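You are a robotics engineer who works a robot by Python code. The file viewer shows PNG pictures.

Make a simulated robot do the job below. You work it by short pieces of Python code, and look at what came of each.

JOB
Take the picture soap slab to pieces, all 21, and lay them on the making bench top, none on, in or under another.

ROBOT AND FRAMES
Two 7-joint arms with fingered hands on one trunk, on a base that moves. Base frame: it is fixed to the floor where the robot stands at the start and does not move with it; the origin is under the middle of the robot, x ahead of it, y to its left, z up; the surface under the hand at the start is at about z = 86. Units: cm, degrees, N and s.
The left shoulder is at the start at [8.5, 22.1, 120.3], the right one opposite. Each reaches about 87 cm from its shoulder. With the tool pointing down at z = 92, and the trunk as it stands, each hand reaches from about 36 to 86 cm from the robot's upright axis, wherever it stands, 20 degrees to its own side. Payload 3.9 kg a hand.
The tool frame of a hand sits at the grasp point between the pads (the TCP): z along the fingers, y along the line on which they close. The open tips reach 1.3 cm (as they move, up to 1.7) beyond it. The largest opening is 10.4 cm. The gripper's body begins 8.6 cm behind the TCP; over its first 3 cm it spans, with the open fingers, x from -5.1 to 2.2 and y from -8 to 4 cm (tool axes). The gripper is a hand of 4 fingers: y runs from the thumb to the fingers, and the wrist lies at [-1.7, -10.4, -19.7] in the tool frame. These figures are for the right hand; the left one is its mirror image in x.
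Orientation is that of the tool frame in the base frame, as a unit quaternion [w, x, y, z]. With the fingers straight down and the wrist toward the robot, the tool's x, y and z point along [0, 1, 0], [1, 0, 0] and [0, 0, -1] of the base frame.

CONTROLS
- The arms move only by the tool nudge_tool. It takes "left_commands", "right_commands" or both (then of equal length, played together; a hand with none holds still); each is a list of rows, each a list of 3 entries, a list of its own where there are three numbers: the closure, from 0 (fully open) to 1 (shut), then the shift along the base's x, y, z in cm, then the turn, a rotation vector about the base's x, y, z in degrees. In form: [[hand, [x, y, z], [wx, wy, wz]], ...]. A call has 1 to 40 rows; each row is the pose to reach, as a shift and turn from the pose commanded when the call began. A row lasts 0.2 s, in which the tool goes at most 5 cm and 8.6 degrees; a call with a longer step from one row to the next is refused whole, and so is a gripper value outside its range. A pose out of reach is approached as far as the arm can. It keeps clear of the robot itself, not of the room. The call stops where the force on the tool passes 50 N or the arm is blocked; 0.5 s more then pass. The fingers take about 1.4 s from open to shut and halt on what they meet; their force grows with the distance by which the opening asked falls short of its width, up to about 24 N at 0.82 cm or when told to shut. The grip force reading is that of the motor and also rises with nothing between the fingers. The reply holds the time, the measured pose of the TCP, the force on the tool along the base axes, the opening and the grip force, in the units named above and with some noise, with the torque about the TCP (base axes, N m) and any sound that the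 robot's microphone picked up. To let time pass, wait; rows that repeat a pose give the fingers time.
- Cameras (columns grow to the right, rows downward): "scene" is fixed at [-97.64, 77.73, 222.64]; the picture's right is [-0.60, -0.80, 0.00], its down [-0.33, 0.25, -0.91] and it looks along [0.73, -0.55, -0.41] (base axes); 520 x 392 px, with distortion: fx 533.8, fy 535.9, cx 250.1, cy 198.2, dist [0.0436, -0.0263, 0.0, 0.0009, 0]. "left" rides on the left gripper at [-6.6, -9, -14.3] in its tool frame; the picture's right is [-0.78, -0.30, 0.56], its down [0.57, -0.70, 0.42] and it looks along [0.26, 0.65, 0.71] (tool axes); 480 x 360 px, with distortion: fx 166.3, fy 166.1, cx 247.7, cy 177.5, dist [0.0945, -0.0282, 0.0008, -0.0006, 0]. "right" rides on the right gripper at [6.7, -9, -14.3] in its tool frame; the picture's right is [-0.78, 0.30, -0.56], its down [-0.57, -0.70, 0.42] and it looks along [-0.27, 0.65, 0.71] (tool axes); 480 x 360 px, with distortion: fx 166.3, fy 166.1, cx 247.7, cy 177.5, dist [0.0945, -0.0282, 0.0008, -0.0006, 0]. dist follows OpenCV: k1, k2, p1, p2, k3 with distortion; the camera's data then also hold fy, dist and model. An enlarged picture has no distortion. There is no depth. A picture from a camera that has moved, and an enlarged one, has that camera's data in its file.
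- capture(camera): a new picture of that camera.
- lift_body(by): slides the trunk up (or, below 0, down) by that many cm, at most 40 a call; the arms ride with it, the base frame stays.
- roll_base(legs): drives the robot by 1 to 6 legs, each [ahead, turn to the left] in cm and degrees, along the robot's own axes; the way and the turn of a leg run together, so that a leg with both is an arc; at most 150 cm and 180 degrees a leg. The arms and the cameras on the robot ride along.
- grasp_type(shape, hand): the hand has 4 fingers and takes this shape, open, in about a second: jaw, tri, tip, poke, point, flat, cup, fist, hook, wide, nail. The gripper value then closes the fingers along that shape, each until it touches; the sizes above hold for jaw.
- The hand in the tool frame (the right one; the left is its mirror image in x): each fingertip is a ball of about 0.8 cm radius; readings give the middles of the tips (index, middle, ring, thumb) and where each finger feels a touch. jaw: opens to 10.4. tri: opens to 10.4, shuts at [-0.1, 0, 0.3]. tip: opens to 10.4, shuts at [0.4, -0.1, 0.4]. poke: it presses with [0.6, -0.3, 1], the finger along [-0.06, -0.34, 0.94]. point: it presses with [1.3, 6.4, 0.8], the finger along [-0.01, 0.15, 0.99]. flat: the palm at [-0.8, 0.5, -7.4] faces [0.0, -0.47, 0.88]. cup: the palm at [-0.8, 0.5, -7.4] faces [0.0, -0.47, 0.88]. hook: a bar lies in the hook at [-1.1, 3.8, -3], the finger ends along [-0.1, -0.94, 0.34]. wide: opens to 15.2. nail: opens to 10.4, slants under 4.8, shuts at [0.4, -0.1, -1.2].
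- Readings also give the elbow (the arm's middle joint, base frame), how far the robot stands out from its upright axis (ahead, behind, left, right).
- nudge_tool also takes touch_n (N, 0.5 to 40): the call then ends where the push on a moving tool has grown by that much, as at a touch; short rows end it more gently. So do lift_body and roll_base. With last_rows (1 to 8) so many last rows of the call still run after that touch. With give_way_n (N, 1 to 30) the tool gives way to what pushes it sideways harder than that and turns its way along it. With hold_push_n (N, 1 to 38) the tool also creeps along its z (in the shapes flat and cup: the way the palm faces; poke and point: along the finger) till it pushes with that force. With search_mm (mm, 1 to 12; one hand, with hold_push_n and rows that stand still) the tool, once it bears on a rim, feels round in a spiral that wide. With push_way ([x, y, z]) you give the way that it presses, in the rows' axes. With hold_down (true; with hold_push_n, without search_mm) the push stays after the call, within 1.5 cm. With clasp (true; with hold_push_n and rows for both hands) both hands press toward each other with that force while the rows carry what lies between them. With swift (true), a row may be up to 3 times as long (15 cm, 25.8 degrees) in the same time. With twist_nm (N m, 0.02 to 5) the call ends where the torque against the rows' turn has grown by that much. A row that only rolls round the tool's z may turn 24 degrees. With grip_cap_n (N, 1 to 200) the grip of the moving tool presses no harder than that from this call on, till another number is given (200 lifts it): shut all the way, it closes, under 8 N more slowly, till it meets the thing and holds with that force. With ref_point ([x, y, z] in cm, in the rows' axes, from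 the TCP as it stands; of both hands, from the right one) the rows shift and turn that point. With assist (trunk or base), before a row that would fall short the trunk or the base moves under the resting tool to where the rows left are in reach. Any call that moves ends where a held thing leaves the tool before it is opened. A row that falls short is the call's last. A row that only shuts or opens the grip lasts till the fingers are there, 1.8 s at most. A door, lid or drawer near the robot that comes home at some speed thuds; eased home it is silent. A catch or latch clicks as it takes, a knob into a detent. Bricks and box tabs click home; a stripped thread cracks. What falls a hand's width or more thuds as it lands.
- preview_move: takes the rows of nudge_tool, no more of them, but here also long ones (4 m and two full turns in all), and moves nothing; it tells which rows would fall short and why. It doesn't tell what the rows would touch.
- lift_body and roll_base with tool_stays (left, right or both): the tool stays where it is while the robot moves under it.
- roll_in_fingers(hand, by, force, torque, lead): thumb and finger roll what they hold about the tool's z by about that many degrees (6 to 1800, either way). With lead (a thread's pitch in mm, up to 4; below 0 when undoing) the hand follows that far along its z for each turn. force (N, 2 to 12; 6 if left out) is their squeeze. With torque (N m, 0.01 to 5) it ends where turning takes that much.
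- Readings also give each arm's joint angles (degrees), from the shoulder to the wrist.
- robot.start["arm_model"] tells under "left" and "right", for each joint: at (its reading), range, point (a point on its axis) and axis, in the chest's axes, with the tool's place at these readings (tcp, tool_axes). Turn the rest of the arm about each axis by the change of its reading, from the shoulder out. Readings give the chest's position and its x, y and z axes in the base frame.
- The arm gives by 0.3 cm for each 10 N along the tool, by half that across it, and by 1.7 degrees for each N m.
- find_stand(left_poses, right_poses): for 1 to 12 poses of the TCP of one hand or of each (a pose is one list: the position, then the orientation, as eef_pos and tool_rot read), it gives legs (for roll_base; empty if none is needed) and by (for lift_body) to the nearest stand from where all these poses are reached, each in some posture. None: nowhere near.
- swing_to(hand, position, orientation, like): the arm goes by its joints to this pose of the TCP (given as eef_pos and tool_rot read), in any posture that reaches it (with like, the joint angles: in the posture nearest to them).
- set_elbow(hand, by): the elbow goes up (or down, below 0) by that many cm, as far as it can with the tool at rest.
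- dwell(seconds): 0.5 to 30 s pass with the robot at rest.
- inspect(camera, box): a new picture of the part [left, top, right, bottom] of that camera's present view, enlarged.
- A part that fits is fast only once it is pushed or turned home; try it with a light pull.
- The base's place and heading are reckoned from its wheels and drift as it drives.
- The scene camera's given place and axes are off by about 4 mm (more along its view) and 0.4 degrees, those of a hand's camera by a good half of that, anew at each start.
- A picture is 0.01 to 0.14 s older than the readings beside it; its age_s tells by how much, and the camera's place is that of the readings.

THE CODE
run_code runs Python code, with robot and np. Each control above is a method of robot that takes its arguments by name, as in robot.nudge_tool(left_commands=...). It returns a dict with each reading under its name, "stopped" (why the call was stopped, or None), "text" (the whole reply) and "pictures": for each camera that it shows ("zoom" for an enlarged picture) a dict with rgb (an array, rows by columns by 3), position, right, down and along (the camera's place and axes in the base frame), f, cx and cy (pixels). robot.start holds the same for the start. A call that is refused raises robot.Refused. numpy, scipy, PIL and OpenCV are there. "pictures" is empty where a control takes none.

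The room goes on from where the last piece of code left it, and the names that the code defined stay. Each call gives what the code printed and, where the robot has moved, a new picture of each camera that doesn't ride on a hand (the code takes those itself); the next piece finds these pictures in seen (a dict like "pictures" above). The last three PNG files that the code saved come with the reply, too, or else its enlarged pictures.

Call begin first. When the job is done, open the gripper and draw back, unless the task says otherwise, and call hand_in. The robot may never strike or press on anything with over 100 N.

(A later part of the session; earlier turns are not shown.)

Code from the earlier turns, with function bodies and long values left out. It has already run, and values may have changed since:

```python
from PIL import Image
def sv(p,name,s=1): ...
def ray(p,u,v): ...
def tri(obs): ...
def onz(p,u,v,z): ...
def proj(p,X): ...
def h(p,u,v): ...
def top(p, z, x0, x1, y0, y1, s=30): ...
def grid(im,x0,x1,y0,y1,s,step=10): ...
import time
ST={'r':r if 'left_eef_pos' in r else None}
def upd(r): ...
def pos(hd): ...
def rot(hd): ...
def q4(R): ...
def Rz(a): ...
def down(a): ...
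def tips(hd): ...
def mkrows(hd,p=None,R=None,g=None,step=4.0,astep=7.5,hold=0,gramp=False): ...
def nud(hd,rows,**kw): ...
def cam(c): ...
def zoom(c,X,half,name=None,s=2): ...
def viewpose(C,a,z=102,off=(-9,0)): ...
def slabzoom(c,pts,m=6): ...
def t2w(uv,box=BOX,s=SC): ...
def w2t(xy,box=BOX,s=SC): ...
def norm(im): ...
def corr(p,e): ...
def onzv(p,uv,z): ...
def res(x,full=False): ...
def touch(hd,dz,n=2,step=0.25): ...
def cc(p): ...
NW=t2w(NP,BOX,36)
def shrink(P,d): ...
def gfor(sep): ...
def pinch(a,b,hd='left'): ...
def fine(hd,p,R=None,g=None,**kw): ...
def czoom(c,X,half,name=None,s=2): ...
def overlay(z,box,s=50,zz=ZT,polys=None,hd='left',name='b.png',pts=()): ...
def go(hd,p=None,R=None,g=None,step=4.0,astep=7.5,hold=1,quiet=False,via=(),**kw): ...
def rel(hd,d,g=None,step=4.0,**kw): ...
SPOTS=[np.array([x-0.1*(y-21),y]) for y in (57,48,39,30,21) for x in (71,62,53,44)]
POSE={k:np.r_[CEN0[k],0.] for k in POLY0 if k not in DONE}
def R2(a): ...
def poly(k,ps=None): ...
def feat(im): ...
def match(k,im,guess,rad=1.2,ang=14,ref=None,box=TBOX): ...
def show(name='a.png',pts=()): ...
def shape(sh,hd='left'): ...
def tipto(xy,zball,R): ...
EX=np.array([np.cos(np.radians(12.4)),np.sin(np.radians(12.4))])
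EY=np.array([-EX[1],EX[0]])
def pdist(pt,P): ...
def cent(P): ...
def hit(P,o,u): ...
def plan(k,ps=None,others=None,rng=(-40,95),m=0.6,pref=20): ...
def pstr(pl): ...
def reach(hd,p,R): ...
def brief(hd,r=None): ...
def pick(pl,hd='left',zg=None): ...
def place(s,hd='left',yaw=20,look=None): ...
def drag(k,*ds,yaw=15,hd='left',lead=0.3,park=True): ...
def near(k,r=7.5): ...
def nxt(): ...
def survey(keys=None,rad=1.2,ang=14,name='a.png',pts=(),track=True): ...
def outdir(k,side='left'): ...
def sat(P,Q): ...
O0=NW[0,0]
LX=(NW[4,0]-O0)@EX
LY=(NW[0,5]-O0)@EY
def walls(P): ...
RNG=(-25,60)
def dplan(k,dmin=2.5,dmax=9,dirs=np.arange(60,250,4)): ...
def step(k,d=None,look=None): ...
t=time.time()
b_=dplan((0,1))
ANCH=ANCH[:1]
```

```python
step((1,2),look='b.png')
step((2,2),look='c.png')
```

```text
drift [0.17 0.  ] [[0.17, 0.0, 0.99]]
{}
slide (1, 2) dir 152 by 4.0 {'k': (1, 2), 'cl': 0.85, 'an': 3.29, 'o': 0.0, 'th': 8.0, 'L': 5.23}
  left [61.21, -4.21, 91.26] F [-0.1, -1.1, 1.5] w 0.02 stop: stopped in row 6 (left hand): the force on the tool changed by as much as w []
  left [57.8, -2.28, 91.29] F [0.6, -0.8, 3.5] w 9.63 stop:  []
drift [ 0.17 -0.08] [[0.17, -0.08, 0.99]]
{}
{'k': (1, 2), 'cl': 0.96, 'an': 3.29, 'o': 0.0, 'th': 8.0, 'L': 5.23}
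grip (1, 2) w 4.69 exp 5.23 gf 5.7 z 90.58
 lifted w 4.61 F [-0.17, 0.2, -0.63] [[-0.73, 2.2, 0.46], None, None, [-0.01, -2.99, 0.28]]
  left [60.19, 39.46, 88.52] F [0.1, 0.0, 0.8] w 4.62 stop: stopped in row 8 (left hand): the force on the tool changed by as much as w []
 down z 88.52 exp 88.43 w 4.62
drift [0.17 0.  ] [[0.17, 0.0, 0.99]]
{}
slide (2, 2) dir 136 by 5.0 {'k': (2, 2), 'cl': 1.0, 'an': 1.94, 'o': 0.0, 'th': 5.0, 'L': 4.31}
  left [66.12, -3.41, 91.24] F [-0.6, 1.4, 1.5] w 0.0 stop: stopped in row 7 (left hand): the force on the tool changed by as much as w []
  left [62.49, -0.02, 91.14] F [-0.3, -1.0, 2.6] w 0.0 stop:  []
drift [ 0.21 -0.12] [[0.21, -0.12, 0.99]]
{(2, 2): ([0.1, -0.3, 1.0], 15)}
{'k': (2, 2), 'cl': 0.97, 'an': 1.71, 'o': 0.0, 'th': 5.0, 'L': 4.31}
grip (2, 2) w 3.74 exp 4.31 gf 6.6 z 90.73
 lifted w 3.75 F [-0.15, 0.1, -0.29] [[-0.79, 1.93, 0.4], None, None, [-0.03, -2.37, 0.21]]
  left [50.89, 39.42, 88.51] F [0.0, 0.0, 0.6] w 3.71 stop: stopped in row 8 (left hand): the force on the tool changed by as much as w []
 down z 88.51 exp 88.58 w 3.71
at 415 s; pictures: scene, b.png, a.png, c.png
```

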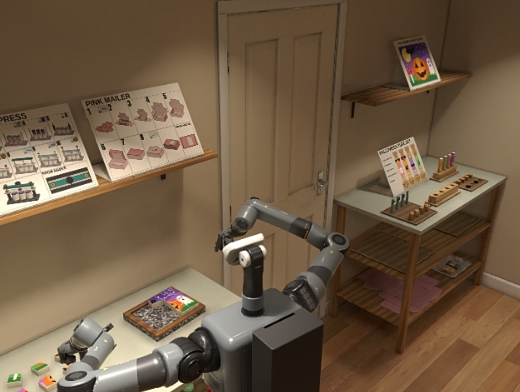

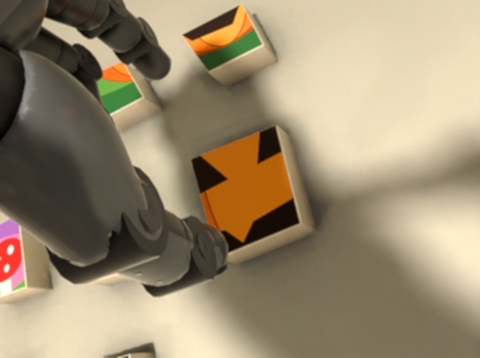

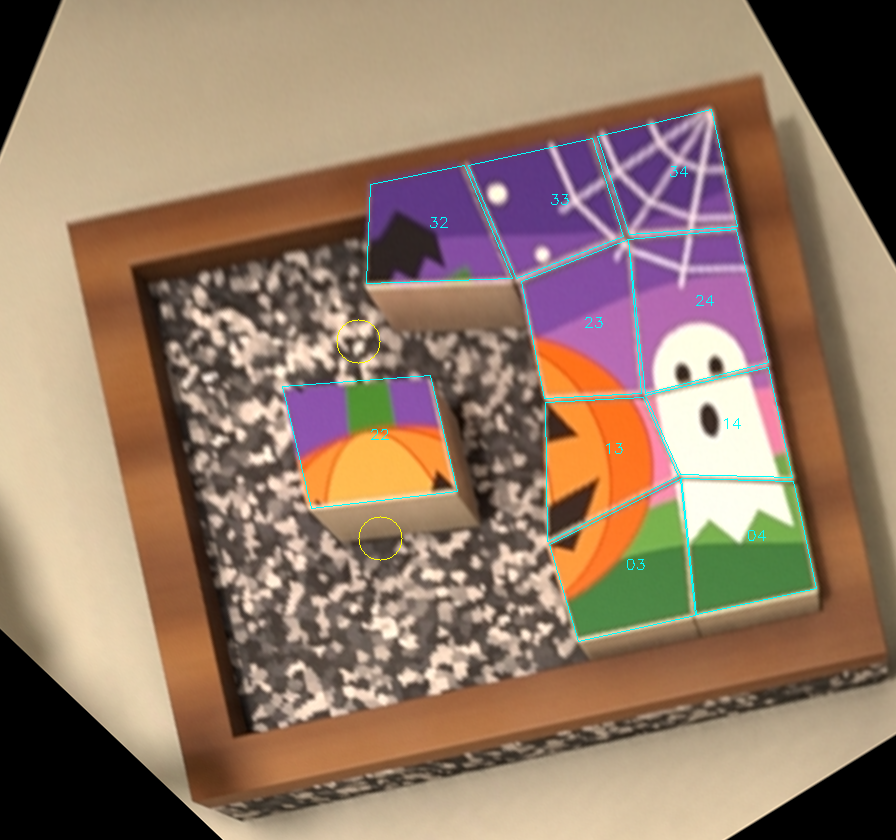

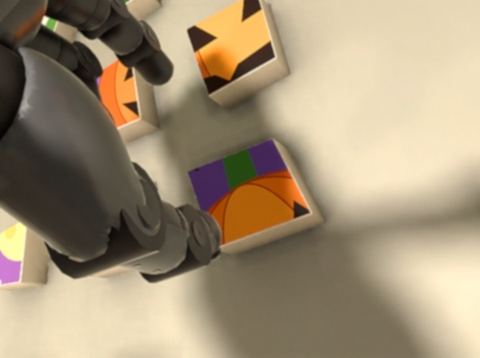

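```python
print(ST['r']['left_elbow'],ST['r']['left_joint angles'])
step((3,2),look='b.png');print(ST['r']['left_elbow'])
step((1,3),look='c.png');print(ST['r']['left_elbow'])
```

```text
[9.31, 51.16, 123.15] [-3.7, 97.3, -14.3, 127.4, 47.5, -55.2, 73.7]
drift [0.17 0.  ] [[0.17, 0.0, 0.99]]
{}
{'k': (3, 2), 'cl': 1.0, 'an': 5.94, 'o': 0.0, 'th': 8.0, 'L': 3.87}
grip (3, 2) w 3.39 exp 3.87 gf 5.9 z 90.76
 lifted w 3.39 F [-0.02, 0.18, -0.1] [[-0.86, 1.88, 0.44], None, None, [-0.34, -2.15, 0.29]]
  left [42.22, 39.58, 88.54] F [0.3, 0.2, 1.5] w 3.47 stop: stopped in row 9 (left hand): the force on the tool changed by as much as w []
 down z 88.54 exp 88.61 w 3.47
[7.05, 44.6, 139.62]
drift [0.17 0.04] [[0.17, 0.04, 0.99]]
{}
slide (1, 3) dir 104 by 4.5 {'k': (1, 3), 'cl': 0.9, 'an': 12.3, 'o': 0.0, 'th': 14.0, 'L': 4.01}
left hand would fall short: row 1 (row 1: joint 1, 2 at its end (1 is at the shoulder); short by 29.1 cm and 3.0 degrees; another posture of the arm reaches the last pose; with assist the robot looks for a place from which the rows are in reach)
left fingertips at the last pose, as now bent (base frame): [[65.6, -8.7, 90.8], [61
Traceback (most recent call last):
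  File "code31", line 4, in <module>
    step((1,3),look='c.png');print(ST['r']['left_elbow'])
    ~~~~^^^^^^^^^^^^^^^^^^^^
  File "code27", line 39, in step
    nb=near(k);drag(k,d);survey(sorted(set(nb+near(k))),rad=1.5,ang=21);pl=plan(k,rng=RNG)
               ~~~~^^^^^
  File "code24", line 42, in drag
    assert reach(hd,tt(c0,91.2),R) and reach(hd,tt(c0+np.sum(ds,0),91.2),R)
           ^^^^^^^^^^^^^^^^^^^^^^^^^^^^^^^^^^^^^^^^^^^^^^^^^^^^^^^^^^^^^^^^
AssertionError
at 438 s; pictures: scene, b.png, a.png
```

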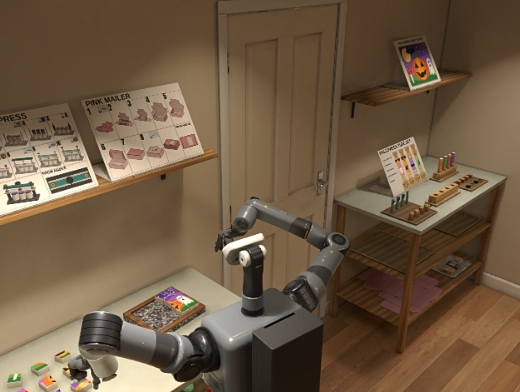

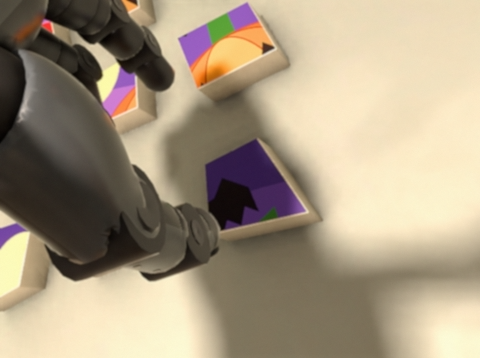

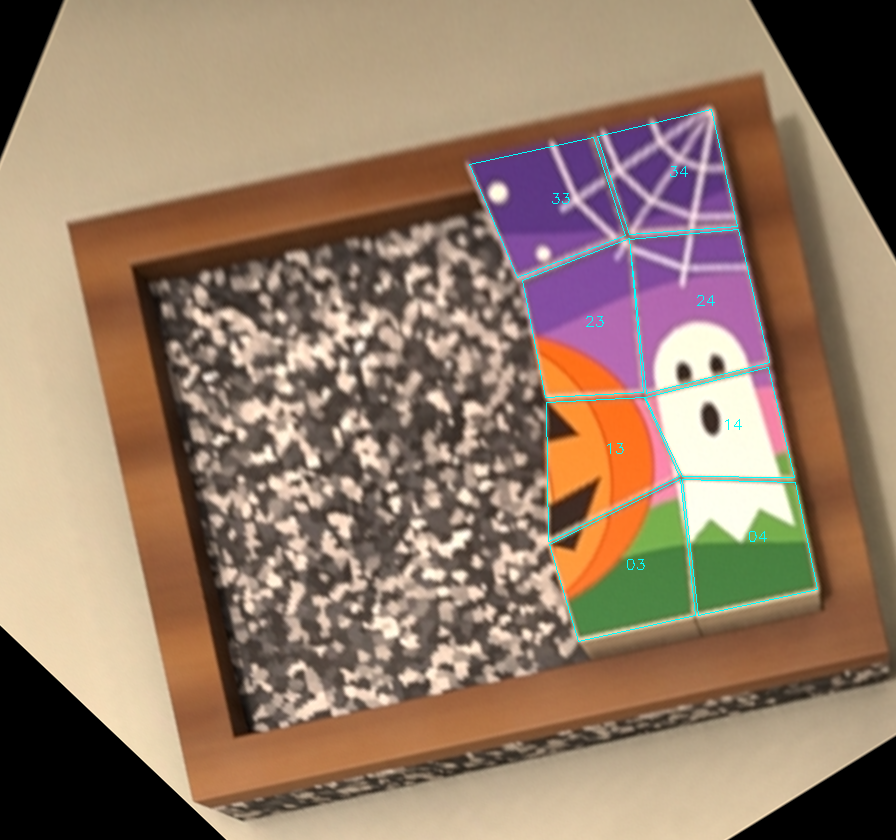

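```python
print(ST['r']['left_joint angles']);print([ (j['range']) for j in robot.start['arm_model']['left']['joints']] if 'joints' in robot.start['arm_model']['left'] else robot.start['arm_model']['left'])
go('left',[50,39,102],step=2);print(ST['r']['left_elbow'],ST['r']['left_joint angles'])
r=upd(robot.set_elbow(hand='left',by=-25));brief('left');print(r['left_elbow'],r['left_joint angles'])
```

```text
[9.6, 135.3, -49.2, 142.9, 25.1, -27.4, 112.2]
{'at': [45.45, 39.21, -11.99, 119.61, 40.21, -113.4, 40.6], 'range': [[-66.0, 170.0], [-23.0, 147.0], [-147.0, 147.0], [2.0, 144.0], [-164.0, 164.0], [-115.0, 115.0], [-172.0, 172.0]], 'point': [[6.98, 15.36, 0.01], [8.44, 22.13, 0.59], [14.17, 26.9, -3.83], [29.76, 36.93, -12.51], [36.03, 31.29, -4.98], [46.61, 22.14, 14.5], [49.91, 22.14, 10.11]], 'axis': [[0.0001, -0.9554, -0.2955], [0.7014, -0.2106, 0.681], [-0.6608, -0.5503, 0.5104], [0.1157, -0.7466, -0.6552], [-0.3183, 0.5969, -0.7364], [-0.519, -0.7598, -0.3916], [-0.6016, -0.0007, 0.7988]], 'slides': [False, False, False, False, False, False, False], 'tcp': [57.05, 20.47, -5.16], 'tool_axes': [[-0.0011, 1.0, 0.0001], [1.0, 0.0011, -0.0003], [-0.0003, 0.0001, -1.0]]}
  left [50.14, 38.82, 101.76] F [0.1, -0.5, 0.5] w 5.35 stop:  []
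[10.13, 44.42, 139.38] [-2.2, 133.0, -18.7, 133.0, 61.4, -33.2, 88.3]
  left [50.17, 38.87, 101.74] F [0.2, -0.5, 0.0] w 5.35 stop:  []
[7.87, 49.72, 130.11] [88.8, 115.0, -104.2, 136.0, 54.4, -52.9, 75.0]
at 442 s; pictures: scene
```

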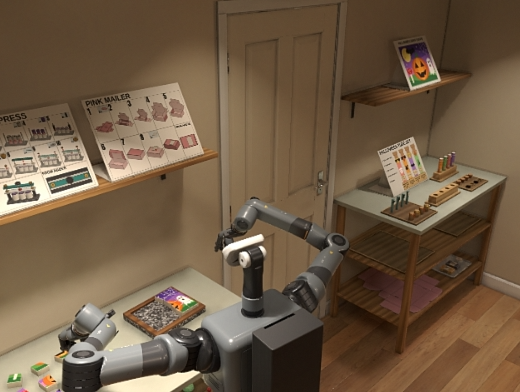

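```python
go('left',[56,32,106],step=2);print(ST['r']['left_elbow'],ST['r']['left_joint angles'])
r=upd(robot.set_elbow(hand='left',by=-20));brief('left');print(r['left_elbow'],r['left_joint angles'])
print(reach('left',[61,-9,91.2],down(15)))
```

```text
left [56.07, 31.96, 106.04] F [0.0, 0.2, 0.1] w 5.35 stop:  []
[16.08, 48.65, 130.62] [93.6, 98.9, -97.0, 129.2, 62.0, -63.4, 80.0]
  left [55.71, 31.82, 106.03] F [-0.4, -0.7, -0.2] w 5.35 stop:  []
[18.64, 47.82, 111.56] [25.8, 67.7, -14.9, 124.8, 46.2, -93.3, 61.4]
True
at 446 s; pictures: scene
```

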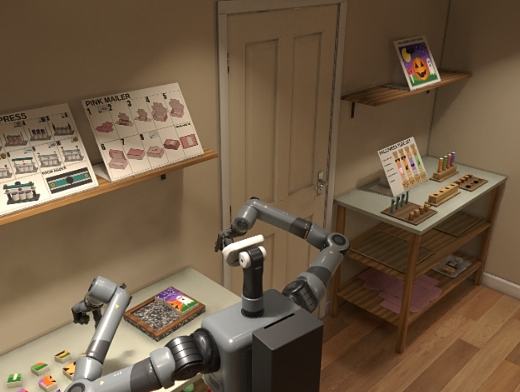

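```python
SPOTS=SPOTS[:12]+[np.array(s_,float) for s_ in [(79,30),(70,30),(61,30),(52,30),(80,21),(71,21),(62,21),(53,21)]]
go('left',[58,20,98],down(15))
step((1,3),look='b.png');print(ST['r']['left_elbow'])
step((0,3),look='c.png');print(ST['r']['left_elbow'])
```

```text
left [58.01, 19.74, 98.1] F [0.4, 1.1, -0.5] w 5.35 stop:  []
drift [0.12 0.12] [[0.12, 0.12, 0.99]]
{}
slide (1, 3) dir 104 by 4.5 {'k': (1, 3), 'cl': 0.89, 'an': 12.3, 'o': 0.0, 'th': 14.0, 'L': 4.01}
  left [62.1, -8.61, 91.2] F [-0.7, -0.8, 2.6] w 0.01 stop: stopped in row 7 (left hand): the force on the tool changed by as much as w []
  left [60.93, -4.29, 91.22] F [-0.6, -1.4, 3.3] w 9.63 stop:  []
drift [0.17 0.04] [[0.17, 0.04, 0.99]]
{}
{'k': (1, 3), 'cl': 1.0, 'an': 12.8, 'o': 0.0, 'th': 11.0, 'L': 4.01}
grip (1, 3) w 3.32 exp 3.98 gf 5.3 z 90.57
 lifted w 3.43 F [-0.42, -0.11, -0.61] [[-0.67, 1.8, 0.48], None, None, [-0.1, -2.03, 0.32]]
  left [79.08, 30.3, 88.45] F [-0.1, 0.1, 1.3] w 3.43 stop: stopped in row 7 (left hand): the force on the tool changed by as much as w []
 down z 88.45 exp 88.42 w 3.43
[33.7, 34.1, 112.5]
drift [0.08 0.08] [[0.08, 0.08, 0.99]]
{}
{'k': (0, 3), 'cl': 1.0, 'an': 7.63, 'o': 0.0, 'th': 20.0, 'L': 4.22}
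grip (0, 3) w 3.8 exp 4.21 gf 5.9 z 90.8
 lifted w 3.82 F [0.04, 0.17, -0.42] [[-0.89, 1.99, 0.43], None, None, [-0.23, -2.28, 0.38]]
  left [69.94, 30.34, 88.54] F [-0.1, 0.3, 1.3] w 3.78 stop: stopped in row 8 (left hand): the force on the tool changed by as much as w []
 down z 88.54 exp 88.65 w 3.78
[27.51, 41.68, 110.76]
at 502 s; pictures: scene, b.png, a.png, c.png
```

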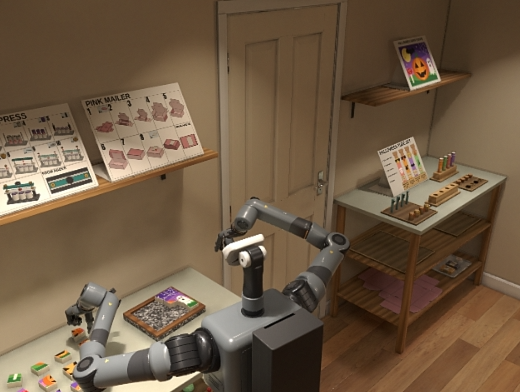

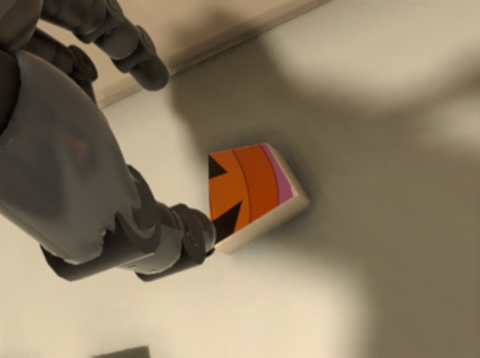

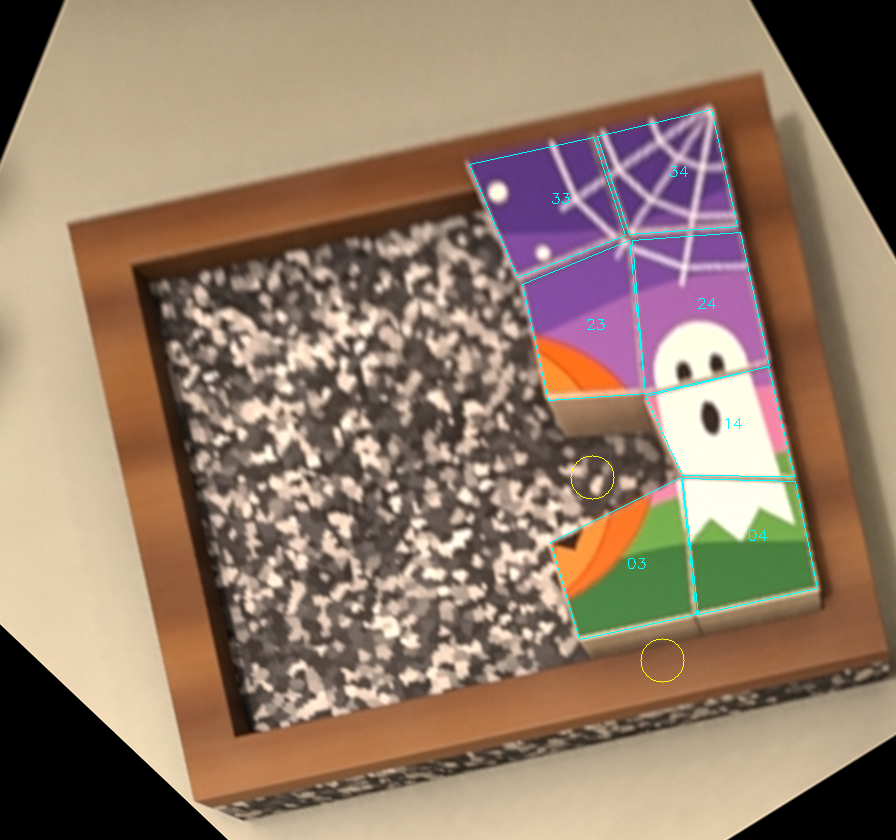

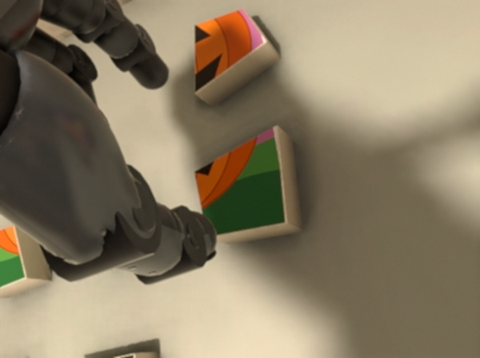

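```python
step((2,3),look='b.png');print(ST['r']['left_elbow'])
step((3,3),look='c.png');print(ST['r']['left_elbow'])
```

```text
drift [0.08 0.08] [[0.08, 0.08, 0.99]]
{}
slide (2, 3) dir 128 by 4.0 {'k': (2, 3), 'cl': 0.85, 'an': 10.39, 'o': 0.0, 'th': 11.0, 'L': 4.87}
  left [66.81, -8.02, 91.2] F [-0.3, -0.2, 1.7] w 0.0 stop: stopped in row 7 (left hand): the force on the tool changed by as much as w []
  left [64.32, -4.9, 91.14] F [0.7, -1.1, 3.6] w 9.61 stop:  []
drift [0.12 0.04] [[0.12, 0.04, 0.99]]
{}
{'k': (2, 3), 'cl': 0.83, 'an': 10.39, 'o': 0.0, 'th': 11.0, 'L': 4.87}
grip (2, 3) w 4.35 exp 4.85 gf 5.9 z 90.93
 lifted w 4.34 F [0.44, 0.05, -0.72] [[-0.91, 2.18, 0.41], None, None, [-0.15, -2.68, 0.27]]
  left [60.93, 30.36, 88.62] F [0.8, -0.7, 1.1] w 4.31 stop: stopped in row 8 (left hand): the force on the tool changed by as much as w []
 down z 88.62 exp 88.78 w 4.31
[20.61, 46.37, 109.94]
drift [ 0.21 -0.17] [[0.21, -0.17, 0.99]]
{}
{'k': (3, 3), 'cl': 1.0, 'an': 4.69, 'o': 0.0, 'th': 17.0, 'L': 4.04}
left hand would fall short: row 1 (row 1: the arm is stretched; short by 3.9 cm and 1.0 degrees; no clear posture reaches the last pose from here; it does with the base 10.0 cm ahead and 0.0 to the left; with assist the robot looks for a place from which the rows are in reach)
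left fingertips at the last pose, as now bent (base 
Traceback (most recent call last):
  File "code35", line 3, in <module>
    step((3,3),look='c.png');print(ST['r']['left_elbow'])
    ~~~~^^^^^^^^^^^^^^^^^^^^
  File "code27", line 42, in step
    pick(pl);place(nxt(),look=look)
    ~~~~^^^^
  File "code24", line 7, in pick
    assert reach(hd,np.r_[p,zg],R),'reach'
           ~~~~~^^^^^^^^^^^^^^^^^^
AssertionError: reach
at 537 s; pictures: scene, b.png, a.png
```

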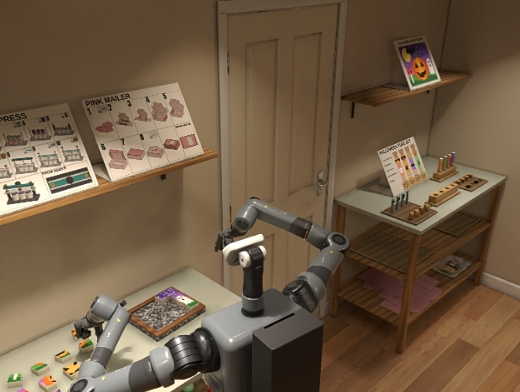

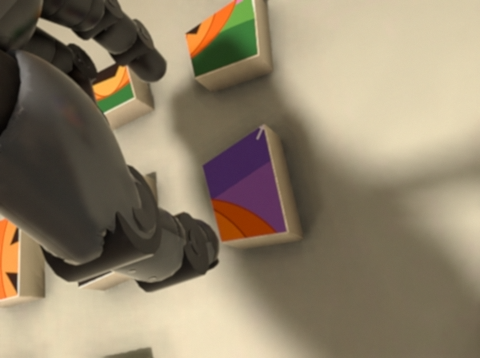

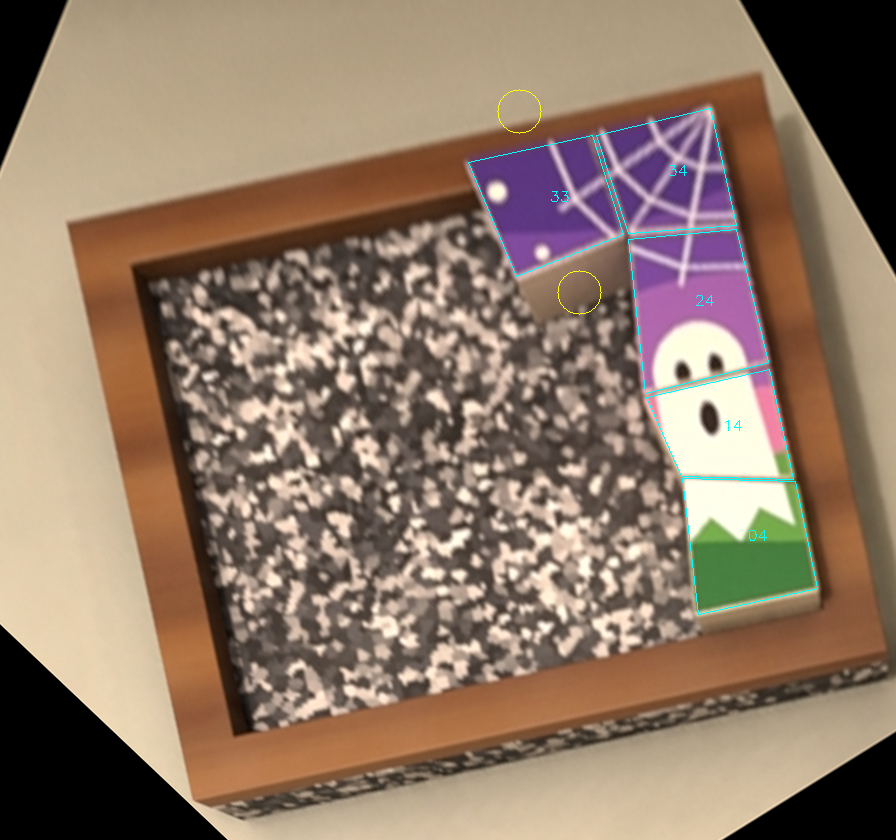

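```python
def step2(k,d,yaw=-10,look=None):
    survey();drag(k,np.array(d,float),yaw=yaw);survey(rad=1.5,ang=21);pl=plan(k,rng=RNG,pref=5)
    print(pstr(pl));show('a.png',pl['pts'])
    assert pl['cl']>0.35 and pl['an']<18
    pick(pl);place(nxt(),look=look);print(ST['r']['left_elbow'])
step2((3,3),[-6,6],look='b.png')
```

```text
drift [ 0.21 -0.17] [[0.21, -0.17, 0.99]]
{}
  left [71.69, -3.97, 91.32] F [-1.1, 0.6, 1.1] w 9.6 stop: stopped in row 7 (left hand): the force on the tool changed by as much as w []
  left [65.8, 1.98, 91.16] F [0.0, -0.2, 4.5] w 9.6 stop:  []
drift [ 0.25 -0.17] [[0.25, -0.17, 0.99]]
{}
{'k': (3, 3), 'cl': 1.0, 'an': 5.39, 'o': 0.0, 'th': 17.0, 'L': 4.05}
grip (3, 3) w 3.53 exp 4.04 gf 6.0 z 90.66
 lifted w 3.6 F [0.23, -0.21, -0.45] [[-0.79, 1.88, 0.47], None, None, [-0.06, -2.26, 0.31]]
  left [51.87, 30.61, 88.52] F [-0.3, -0.8, 0.9] w 3.77 stop: stopped in row 9 (left hand): the force on the tool changed by as much as w []
 down z 88.52 exp 88.51 w 3.77
[13.23, 49.17, 109.75]
at 573 s; pictures: scene, a.png, b.png
```

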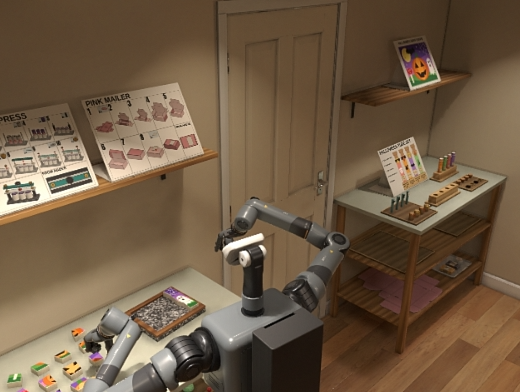

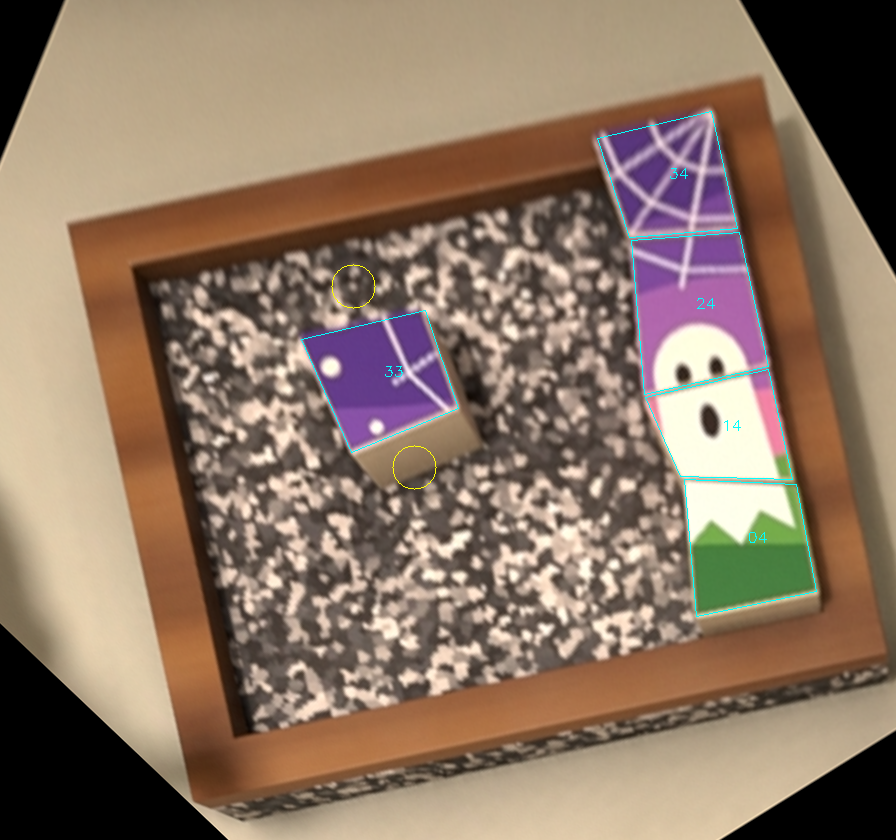

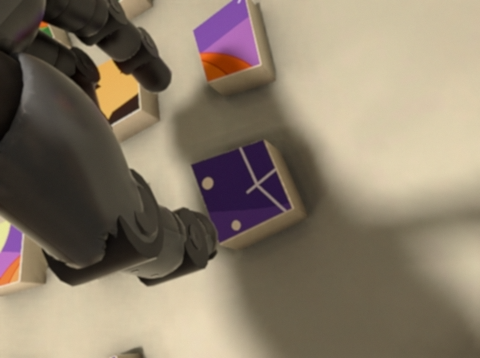

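```python
def dv(th,d): return d*np.array([np.cos(np.radians(th)),np.sin(np.radians(th))])
step2((0,4),dv(96,8),look='b.png')
step2((1,4),dv(120,8),look='c.png')
```

```text
drift [0.12 0.  ] [[0.12, 0.0, 0.99]]
{}
  left [59.65, -11.13, 91.2] F [0.2, 0.4, 2.1] w 9.63 stop: stopped in row 7 (left hand): the force on the tool changed by as much as w []
  left [58.73, -3.29, 91.28] F [0.2, -1.0, 2.4] w 0.0 stop:  []
drift [ 0.17 -0.12] [[0.17, -0.12, 0.99]]
{}
{'k': (0, 4), 'cl': 1.0, 'an': 7.54, 'o': 0.0, 'th': 5.0, 'L': 4.41}
grip (0, 4) w 3.74 exp 4.4 gf 6.0 z 90.63
 lifted w 3.74 F [-0.05, 0.12, -0.57] [[-0.67, 1.95, 0.41], None, None, [0.01, -2.47, 0.32]]
  left [80.03, 21.46, 88.4] F [0.0, -0.8, 1.2] w 3.74 stop: stopped in row 9 (left hand): the force on the tool changed by as much as w []
 down z 88.4 exp 88.48 w 3.74
[35.7, 28.8, 113.04]
drift [ 0.17 -0.08] [[0.17, -0.08, 0.99]]
{}
  left [63.69, -10.13, 91.29] F [-0.2, 1.1, 0.2] w 0.02 stop: stopped in row 7 (left hand): the force on the tool changed by as much as w []
  left [59.62, -3.31, 91.15] F [0.5, -1.2, 2.1] w 0.02 stop:  []
drift [ 0.17 -0.12] [[0.17, -0.12, 0.99]]
{}
{'k': (1, 4), 'cl': 1.0, 'an': 7.21, 'o': 0.0, 'th': 8.0, 'L': 3.49}
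grip (1, 4) w 2.82 exp 3.48 gf 5.7 z 90.64
 lifted w 2.95 F [0.11, 0.31, -0.19] [[-0.75, 1.55, 0.4], None, None, [-0.23, -1.89, 0.34]]
  left [71.11, 21.52, 88.51] F [0.1, 1.2, 0.3] w 2.82 stop: stopped in row 8 (left hand): the force on the tool changed by as much as w []
 down z 88.51 exp 88.49 w 2.82
[30.33, 36.29, 108.54]
at 645 s; pictures: scene, b.png, a.png, c.png
```

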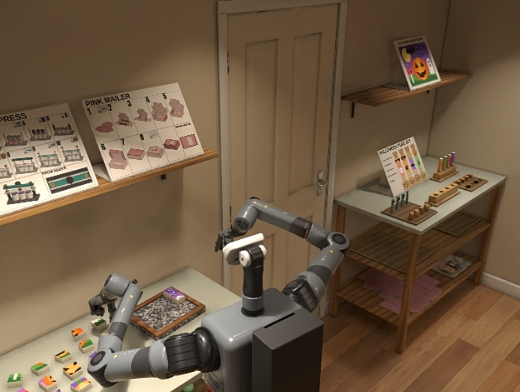

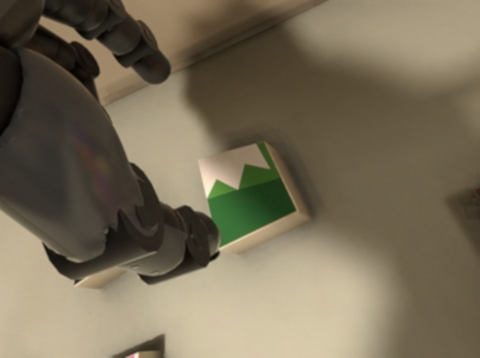

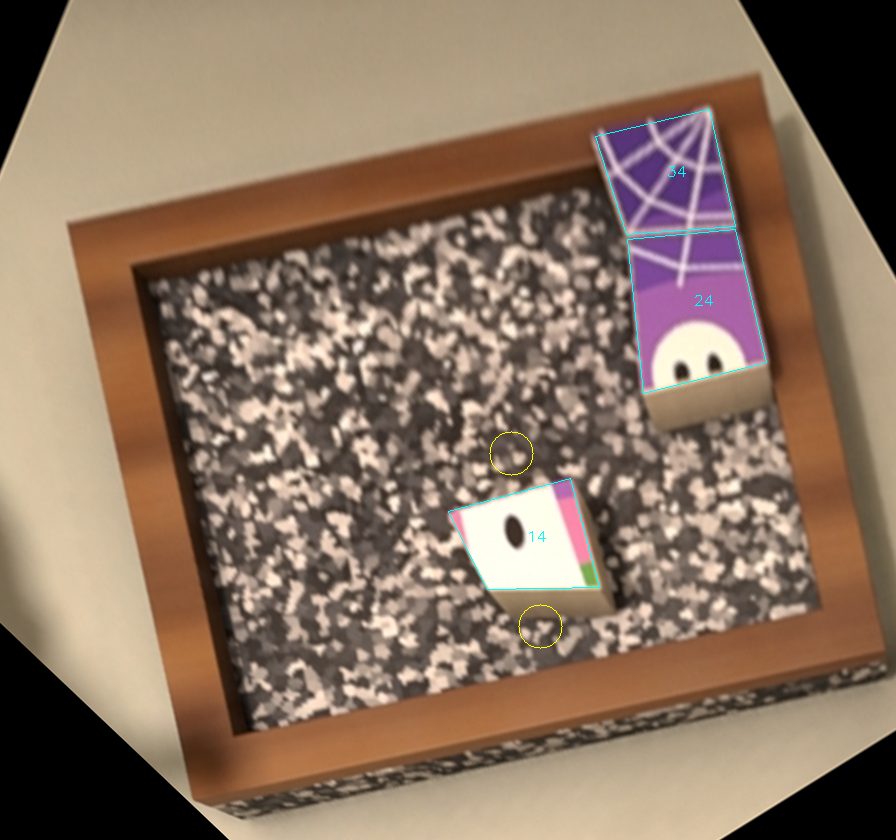

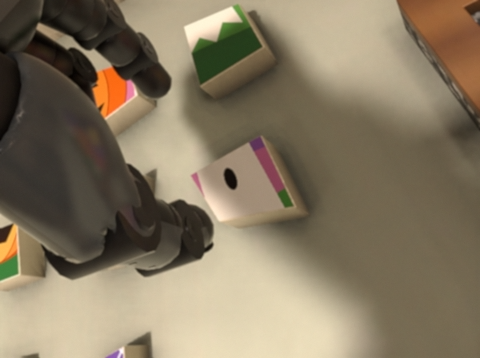

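```python
step2((2,4),[-6,7],yaw=-15,look='b.png')
step2((3,4),[-8,8],yaw=-20,look='c.png')
```

```text
drift [0.21 0.12] [[0.21, 0.12, 0.99]]
{}
  left [68.08, -8.79, 91.23] F [0.3, -0.5, 1.3] w 9.62 stop: stopped in row 7 (left hand): the force on the tool changed by as much as w []
  left [62.1, -1.73, 91.12] F [1.4, -0.7, 3.2] w 9.62 stop:  []
drift [ 0.08 -0.04] [[0.08, -0.04, 0.99]]
{}
{'k': (2, 4), 'cl': 1.0, 'an': 4.63, 'o': 0.0, 'th': 8.0, 'L': 5.2}
grip (2, 4) w 4.57 exp 5.2 gf 6.0 z 90.67
 lifted w 4.57 F [-0.36, -0.04, -0.26] [[-0.81, 2.12, 0.42], None, None, [0.04, -2.89, 0.29]]
  left [61.9, 21.46, 88.4] F [-0.2, 0.7, -0.5] w 4.56 stop: stopped in row 8 (left hand): the force on the tool changed by as much as w []
 down z 88.4 exp 88.52 w 4.56
[24.84, 40.32, 106.24]
drift [0.08 0.  ] [[0.08, 0.0, 0.99]]
{}
  left [73.04, -7.26, 91.12] F [-0.1, 0.4, 1.0] w 0.0 stop: stopped in row 7 (left hand): the force on the tool changed by as much as w []
  left [65.0, 0.58, 91.14] F [0.7, -0.6, 3.8] w 0.0 stop:  []
drift [ 0.08 -0.08] [[0.08, -0.08, 0.99]]
{}
{'k': (3, 4), 'cl': 1.0, 'an': 5.32, 'o': 0.0, 'th': 8.0, 'L': 3.97}
grip (3, 4) w 3.56 exp 3.96 gf 5.7 z 90.64
 lifted w 3.56 F [-0.06, -0.1, -0.47] [[-0.8, 1.87, 0.34], None, None, [-0.13, -2.27, 0.28]]
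  left [52.94, 21.56, 88.47] F [-0.5, -0.5, 0.3] w 3.52 stop: stopped in row 7 (left hand): the force on the tool changed by as much as w []
 down z 88.47 exp 88.49 w 3.52
[19.22, 42.77, 103.93]
at 719 s; pictures: scene, b.png, a.png, c.png
```

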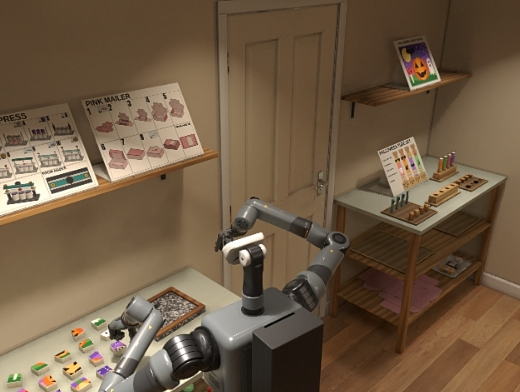

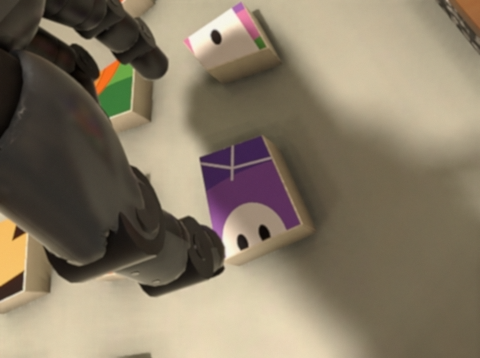

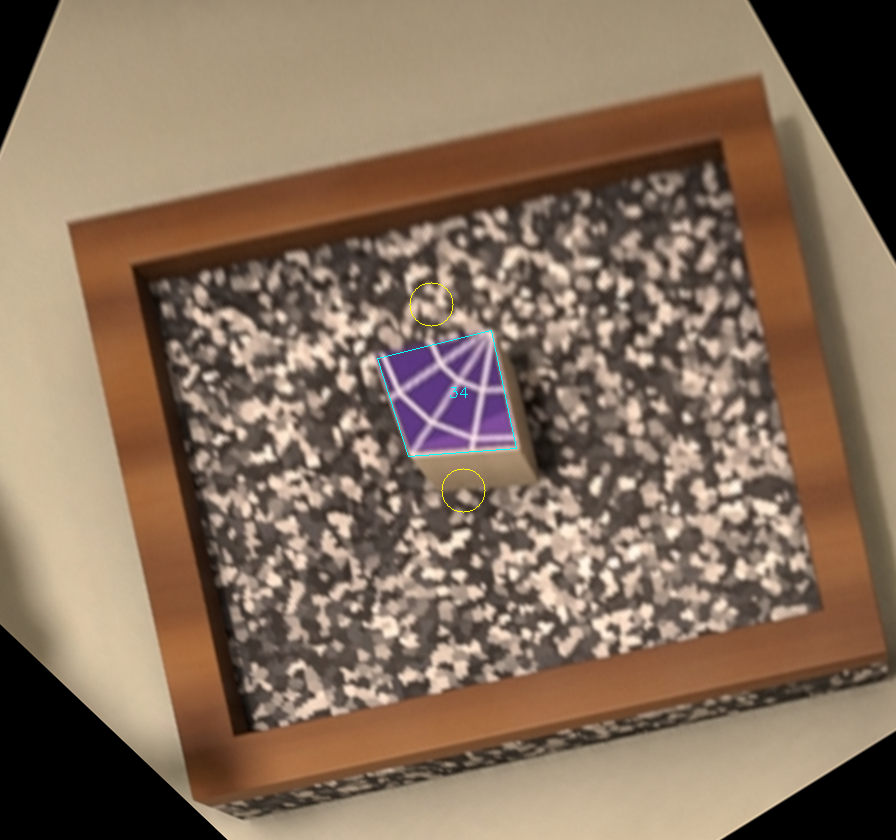

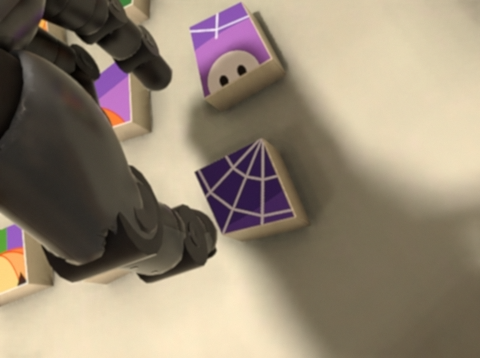

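```python
go('left',[60,22,100],down(15))
survey(track=False,name='a.png')
bx=(54,86,-21,14)
im=top(cc(ST['z']),89.3,*bx,26);Image.fromarray(grid(im,*bx,26,step=5)).save('a.png')
czoom('scene',[69,-3,88],48,'b.png');
```

```text
left [60.05, 22.0, 99.99] F [-0.3, 0.9, -0.4] w 5.46 stop:  []
drift [0.17 0.12] [[0.17, 0.12, 0.99]]
{}
at 720 s; pictures: scene, a.png, b.png
```

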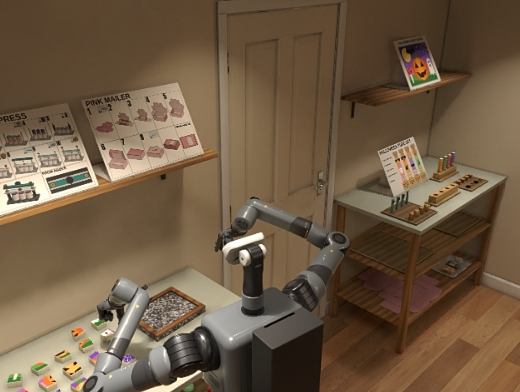

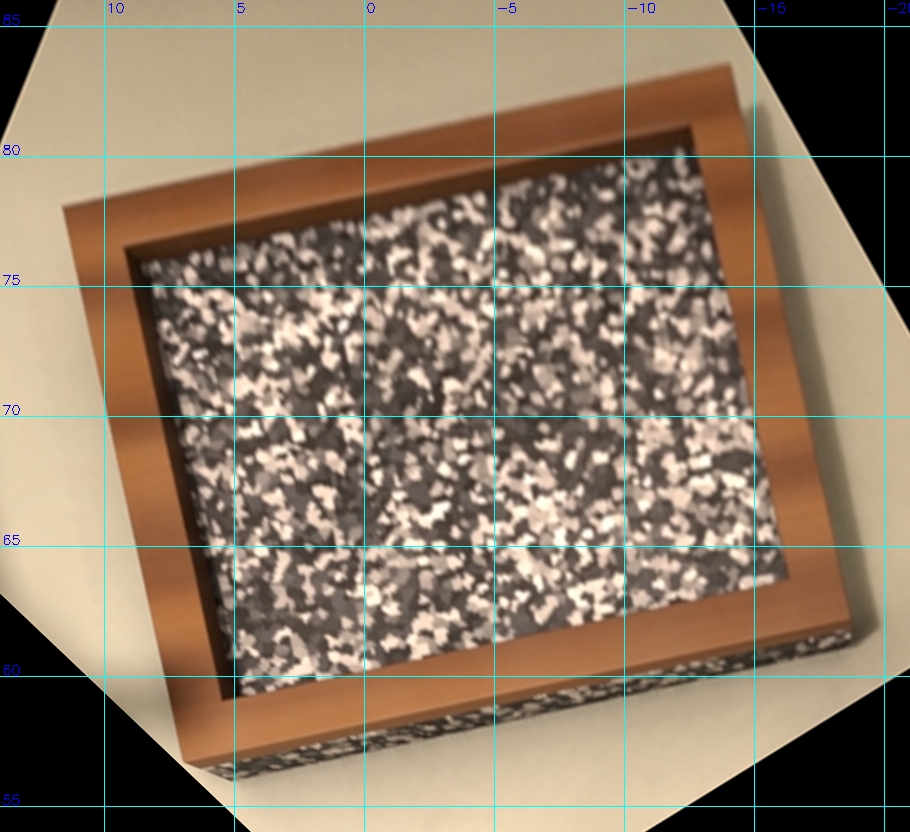

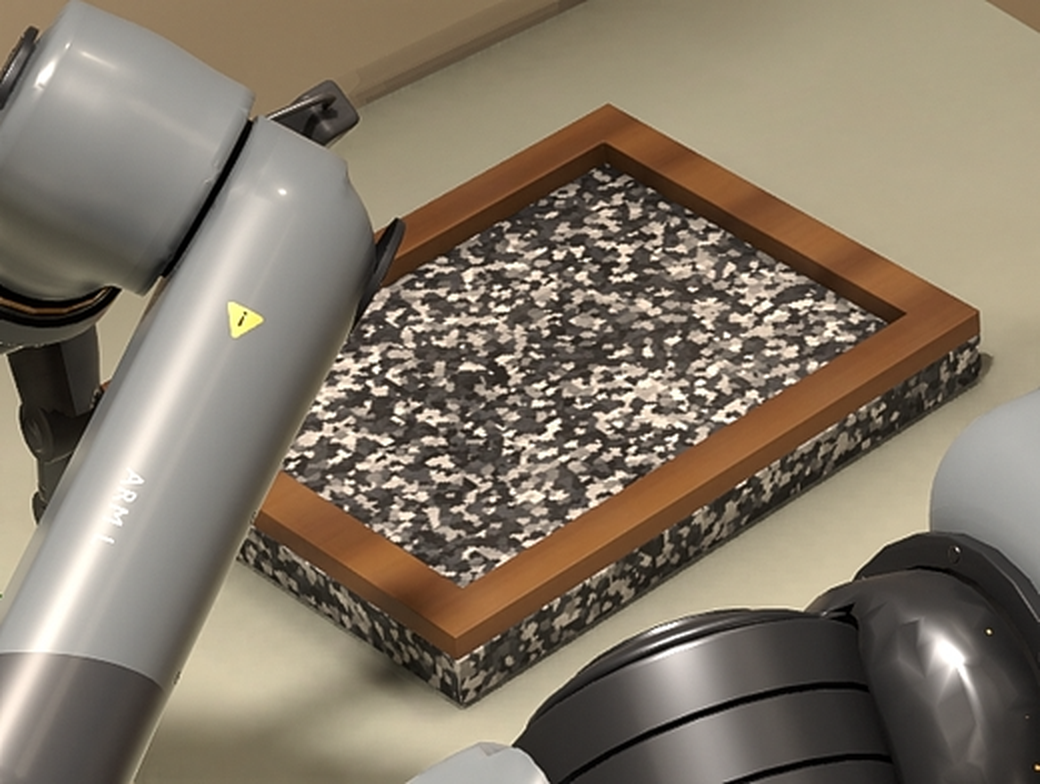

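```python
a=np.array([59.42,-5.88]);b=np.array([61.42,-5.45])
p,R,L,yaw=pinch(a,b);g=gfor(L+1.6+1.8);print(p,yaw,g,reach('left',np.r_[p,89.5],R))
go('left',np.r_[p,95],R,g=g,hold=2);go('left',np.r_[p,91.2],step=1.2,hold=2)
go('left',np.r_[p,89.1],step=0.2,touch_n=1.5,hold=0)
rel('left',[0,0,0.06],hold=2)
r=go('left',g=1.0,hold=4,grip_cap_n=8);print(r['left_touch'],r.get('left_mean force'),r['left_grip_force'])
czoom('right',[*p,89],40,'a.png');z0=pos('left')[2]
r=rel('left',[0,0,0.7],step=0.07,touch_n=3,hold=0)
r=upd(robot.dwell(seconds=0.8));print(pos('left')[2]-z0,r.get('left_mean force'),r['left_grip_width'],r.get('left_touch'))
czoom('right',[*p,89],40,'b.png');
```

```text
[60.28261523 -5.20148039] 27.23840518079283 0.6187726750515908 True
  left [60.33, -5.21, 94.94] F [0.1, -0.1, -0.1] w 3.9 stop:  []
  left [60.3, -5.32, 91.15] F [-0.1, 0.4, -0.4] w 3.9 stop:  []
  left [60.24, -5.34, 89.62] F [0.0, -0.6, 0.6] w 3.91 stop: stopped in row 10 (left hand): the force on the tool changed by as much as  []
  left [60.24, -5.34, 89.62] F [-0.5, -0.1, 0.8] w 3.91 stop:  []
  left [60.29, -5.29, 89.62] F [1.8, -0.3, 0.2] w 1.54 stop:  []
[[-0.68, 1.1, 0.52], None, None, [-0.14, -0.84, 0.22]] [1.37, -0.35, 0.59] 8.0
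  left [60.42, -5.28, 89.53] F [-0.5, 1.8, 0.8] w 1.54 stop: stopped in row 5 (left hand): the force on the tool changed by as much as w []
-0.09000000000000341 [1.75, 0.91, 0.21] 1.52 [[-0.7, 0.98, 0.54], None, None, [0.0, -0.93, 0.26]]
at 732 s; pictures: scene, a.png, b.png
```

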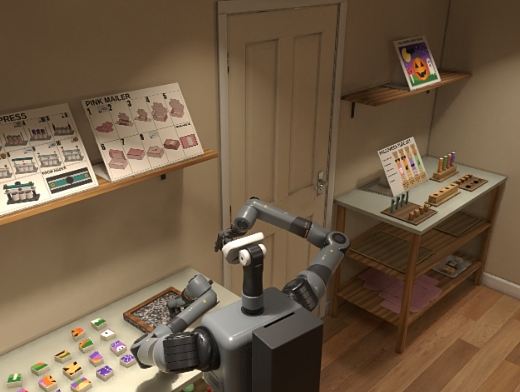

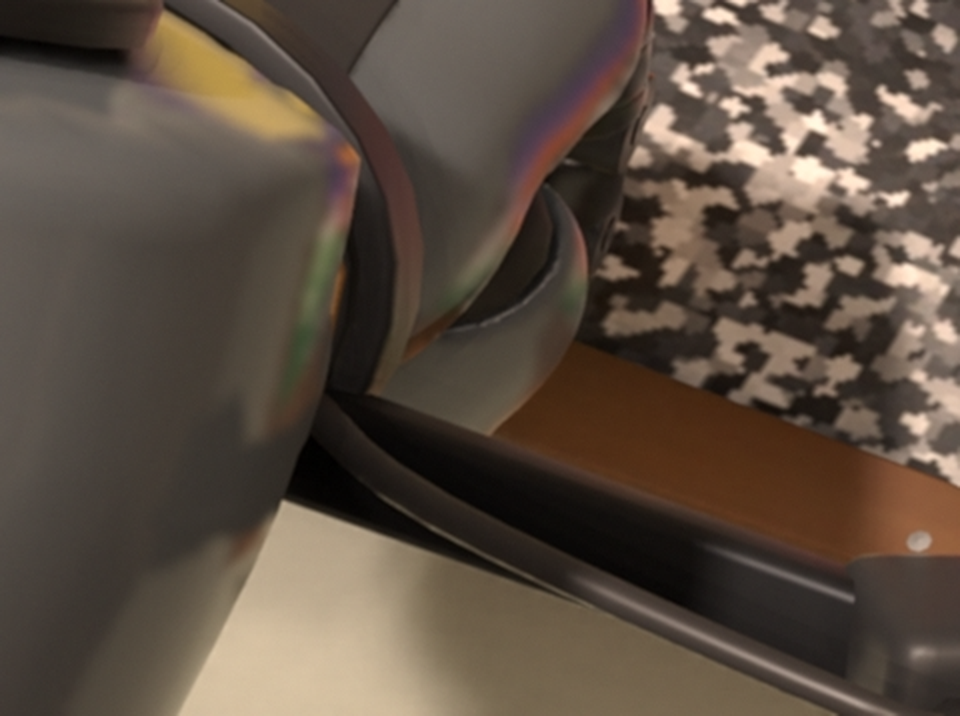

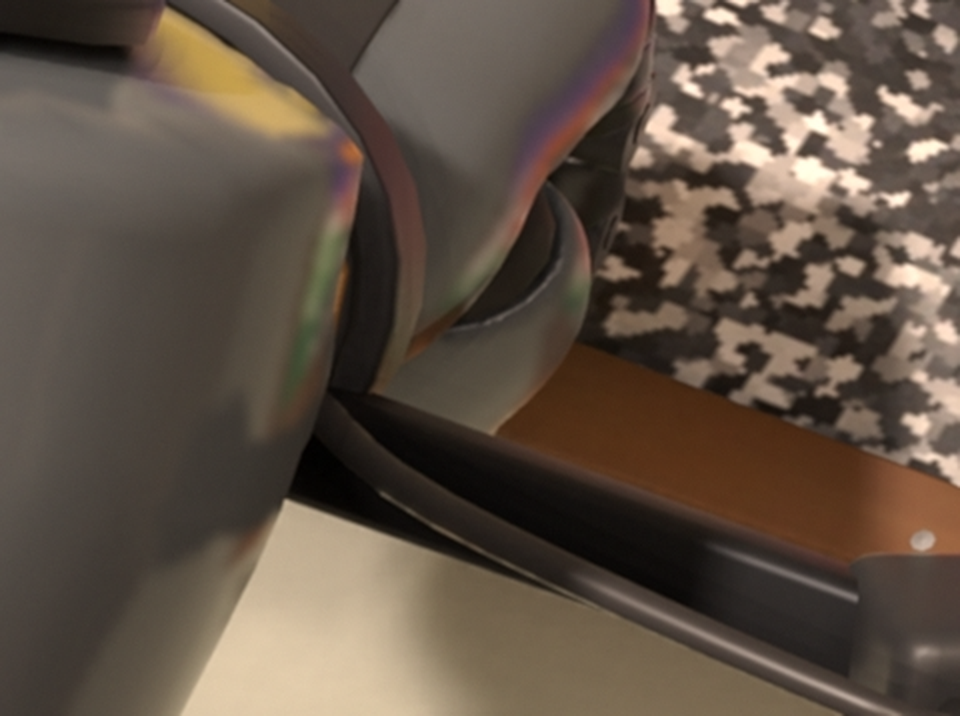

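```python
for i in range(2):
    r=rel('left',[0,0,0.3],step=0.1,touch_n=5,hold=1)
    r=upd(robot.dwell(seconds=0.8));print(round(pos('left')[2]-z0,2),r.get('left_mean force'),r['left_grip_width'],r.get('left_touch'))
    if r['left_mean force'][2]<-3: break
czoom('scene',[62,-5,88],40,'a.png');czoom('right',[62,-15,88],40,'b.png');
```

```text
left [60.16, -5.32, 90.3] F [3.1, 0.3, 5.0] w 1.24 stop:  []
0.64 [3.41, 0.74, 3.64] 1.39 [[-0.48, 1.01, 1.0], None, None, [-0.25, -0.91, 0.96]]
  left [60.27, -5.19, 90.32] F [3.1, 1.0, 1.6] w 1.16 stop:  []
0.7 [2.3, 0.68, 1.97] 1.16 [[-0.38, 1.04, 1.12], None, None, [-0.13, -0.93, 1.0]]
at 736 s; pictures: scene, a.png, b.png
```

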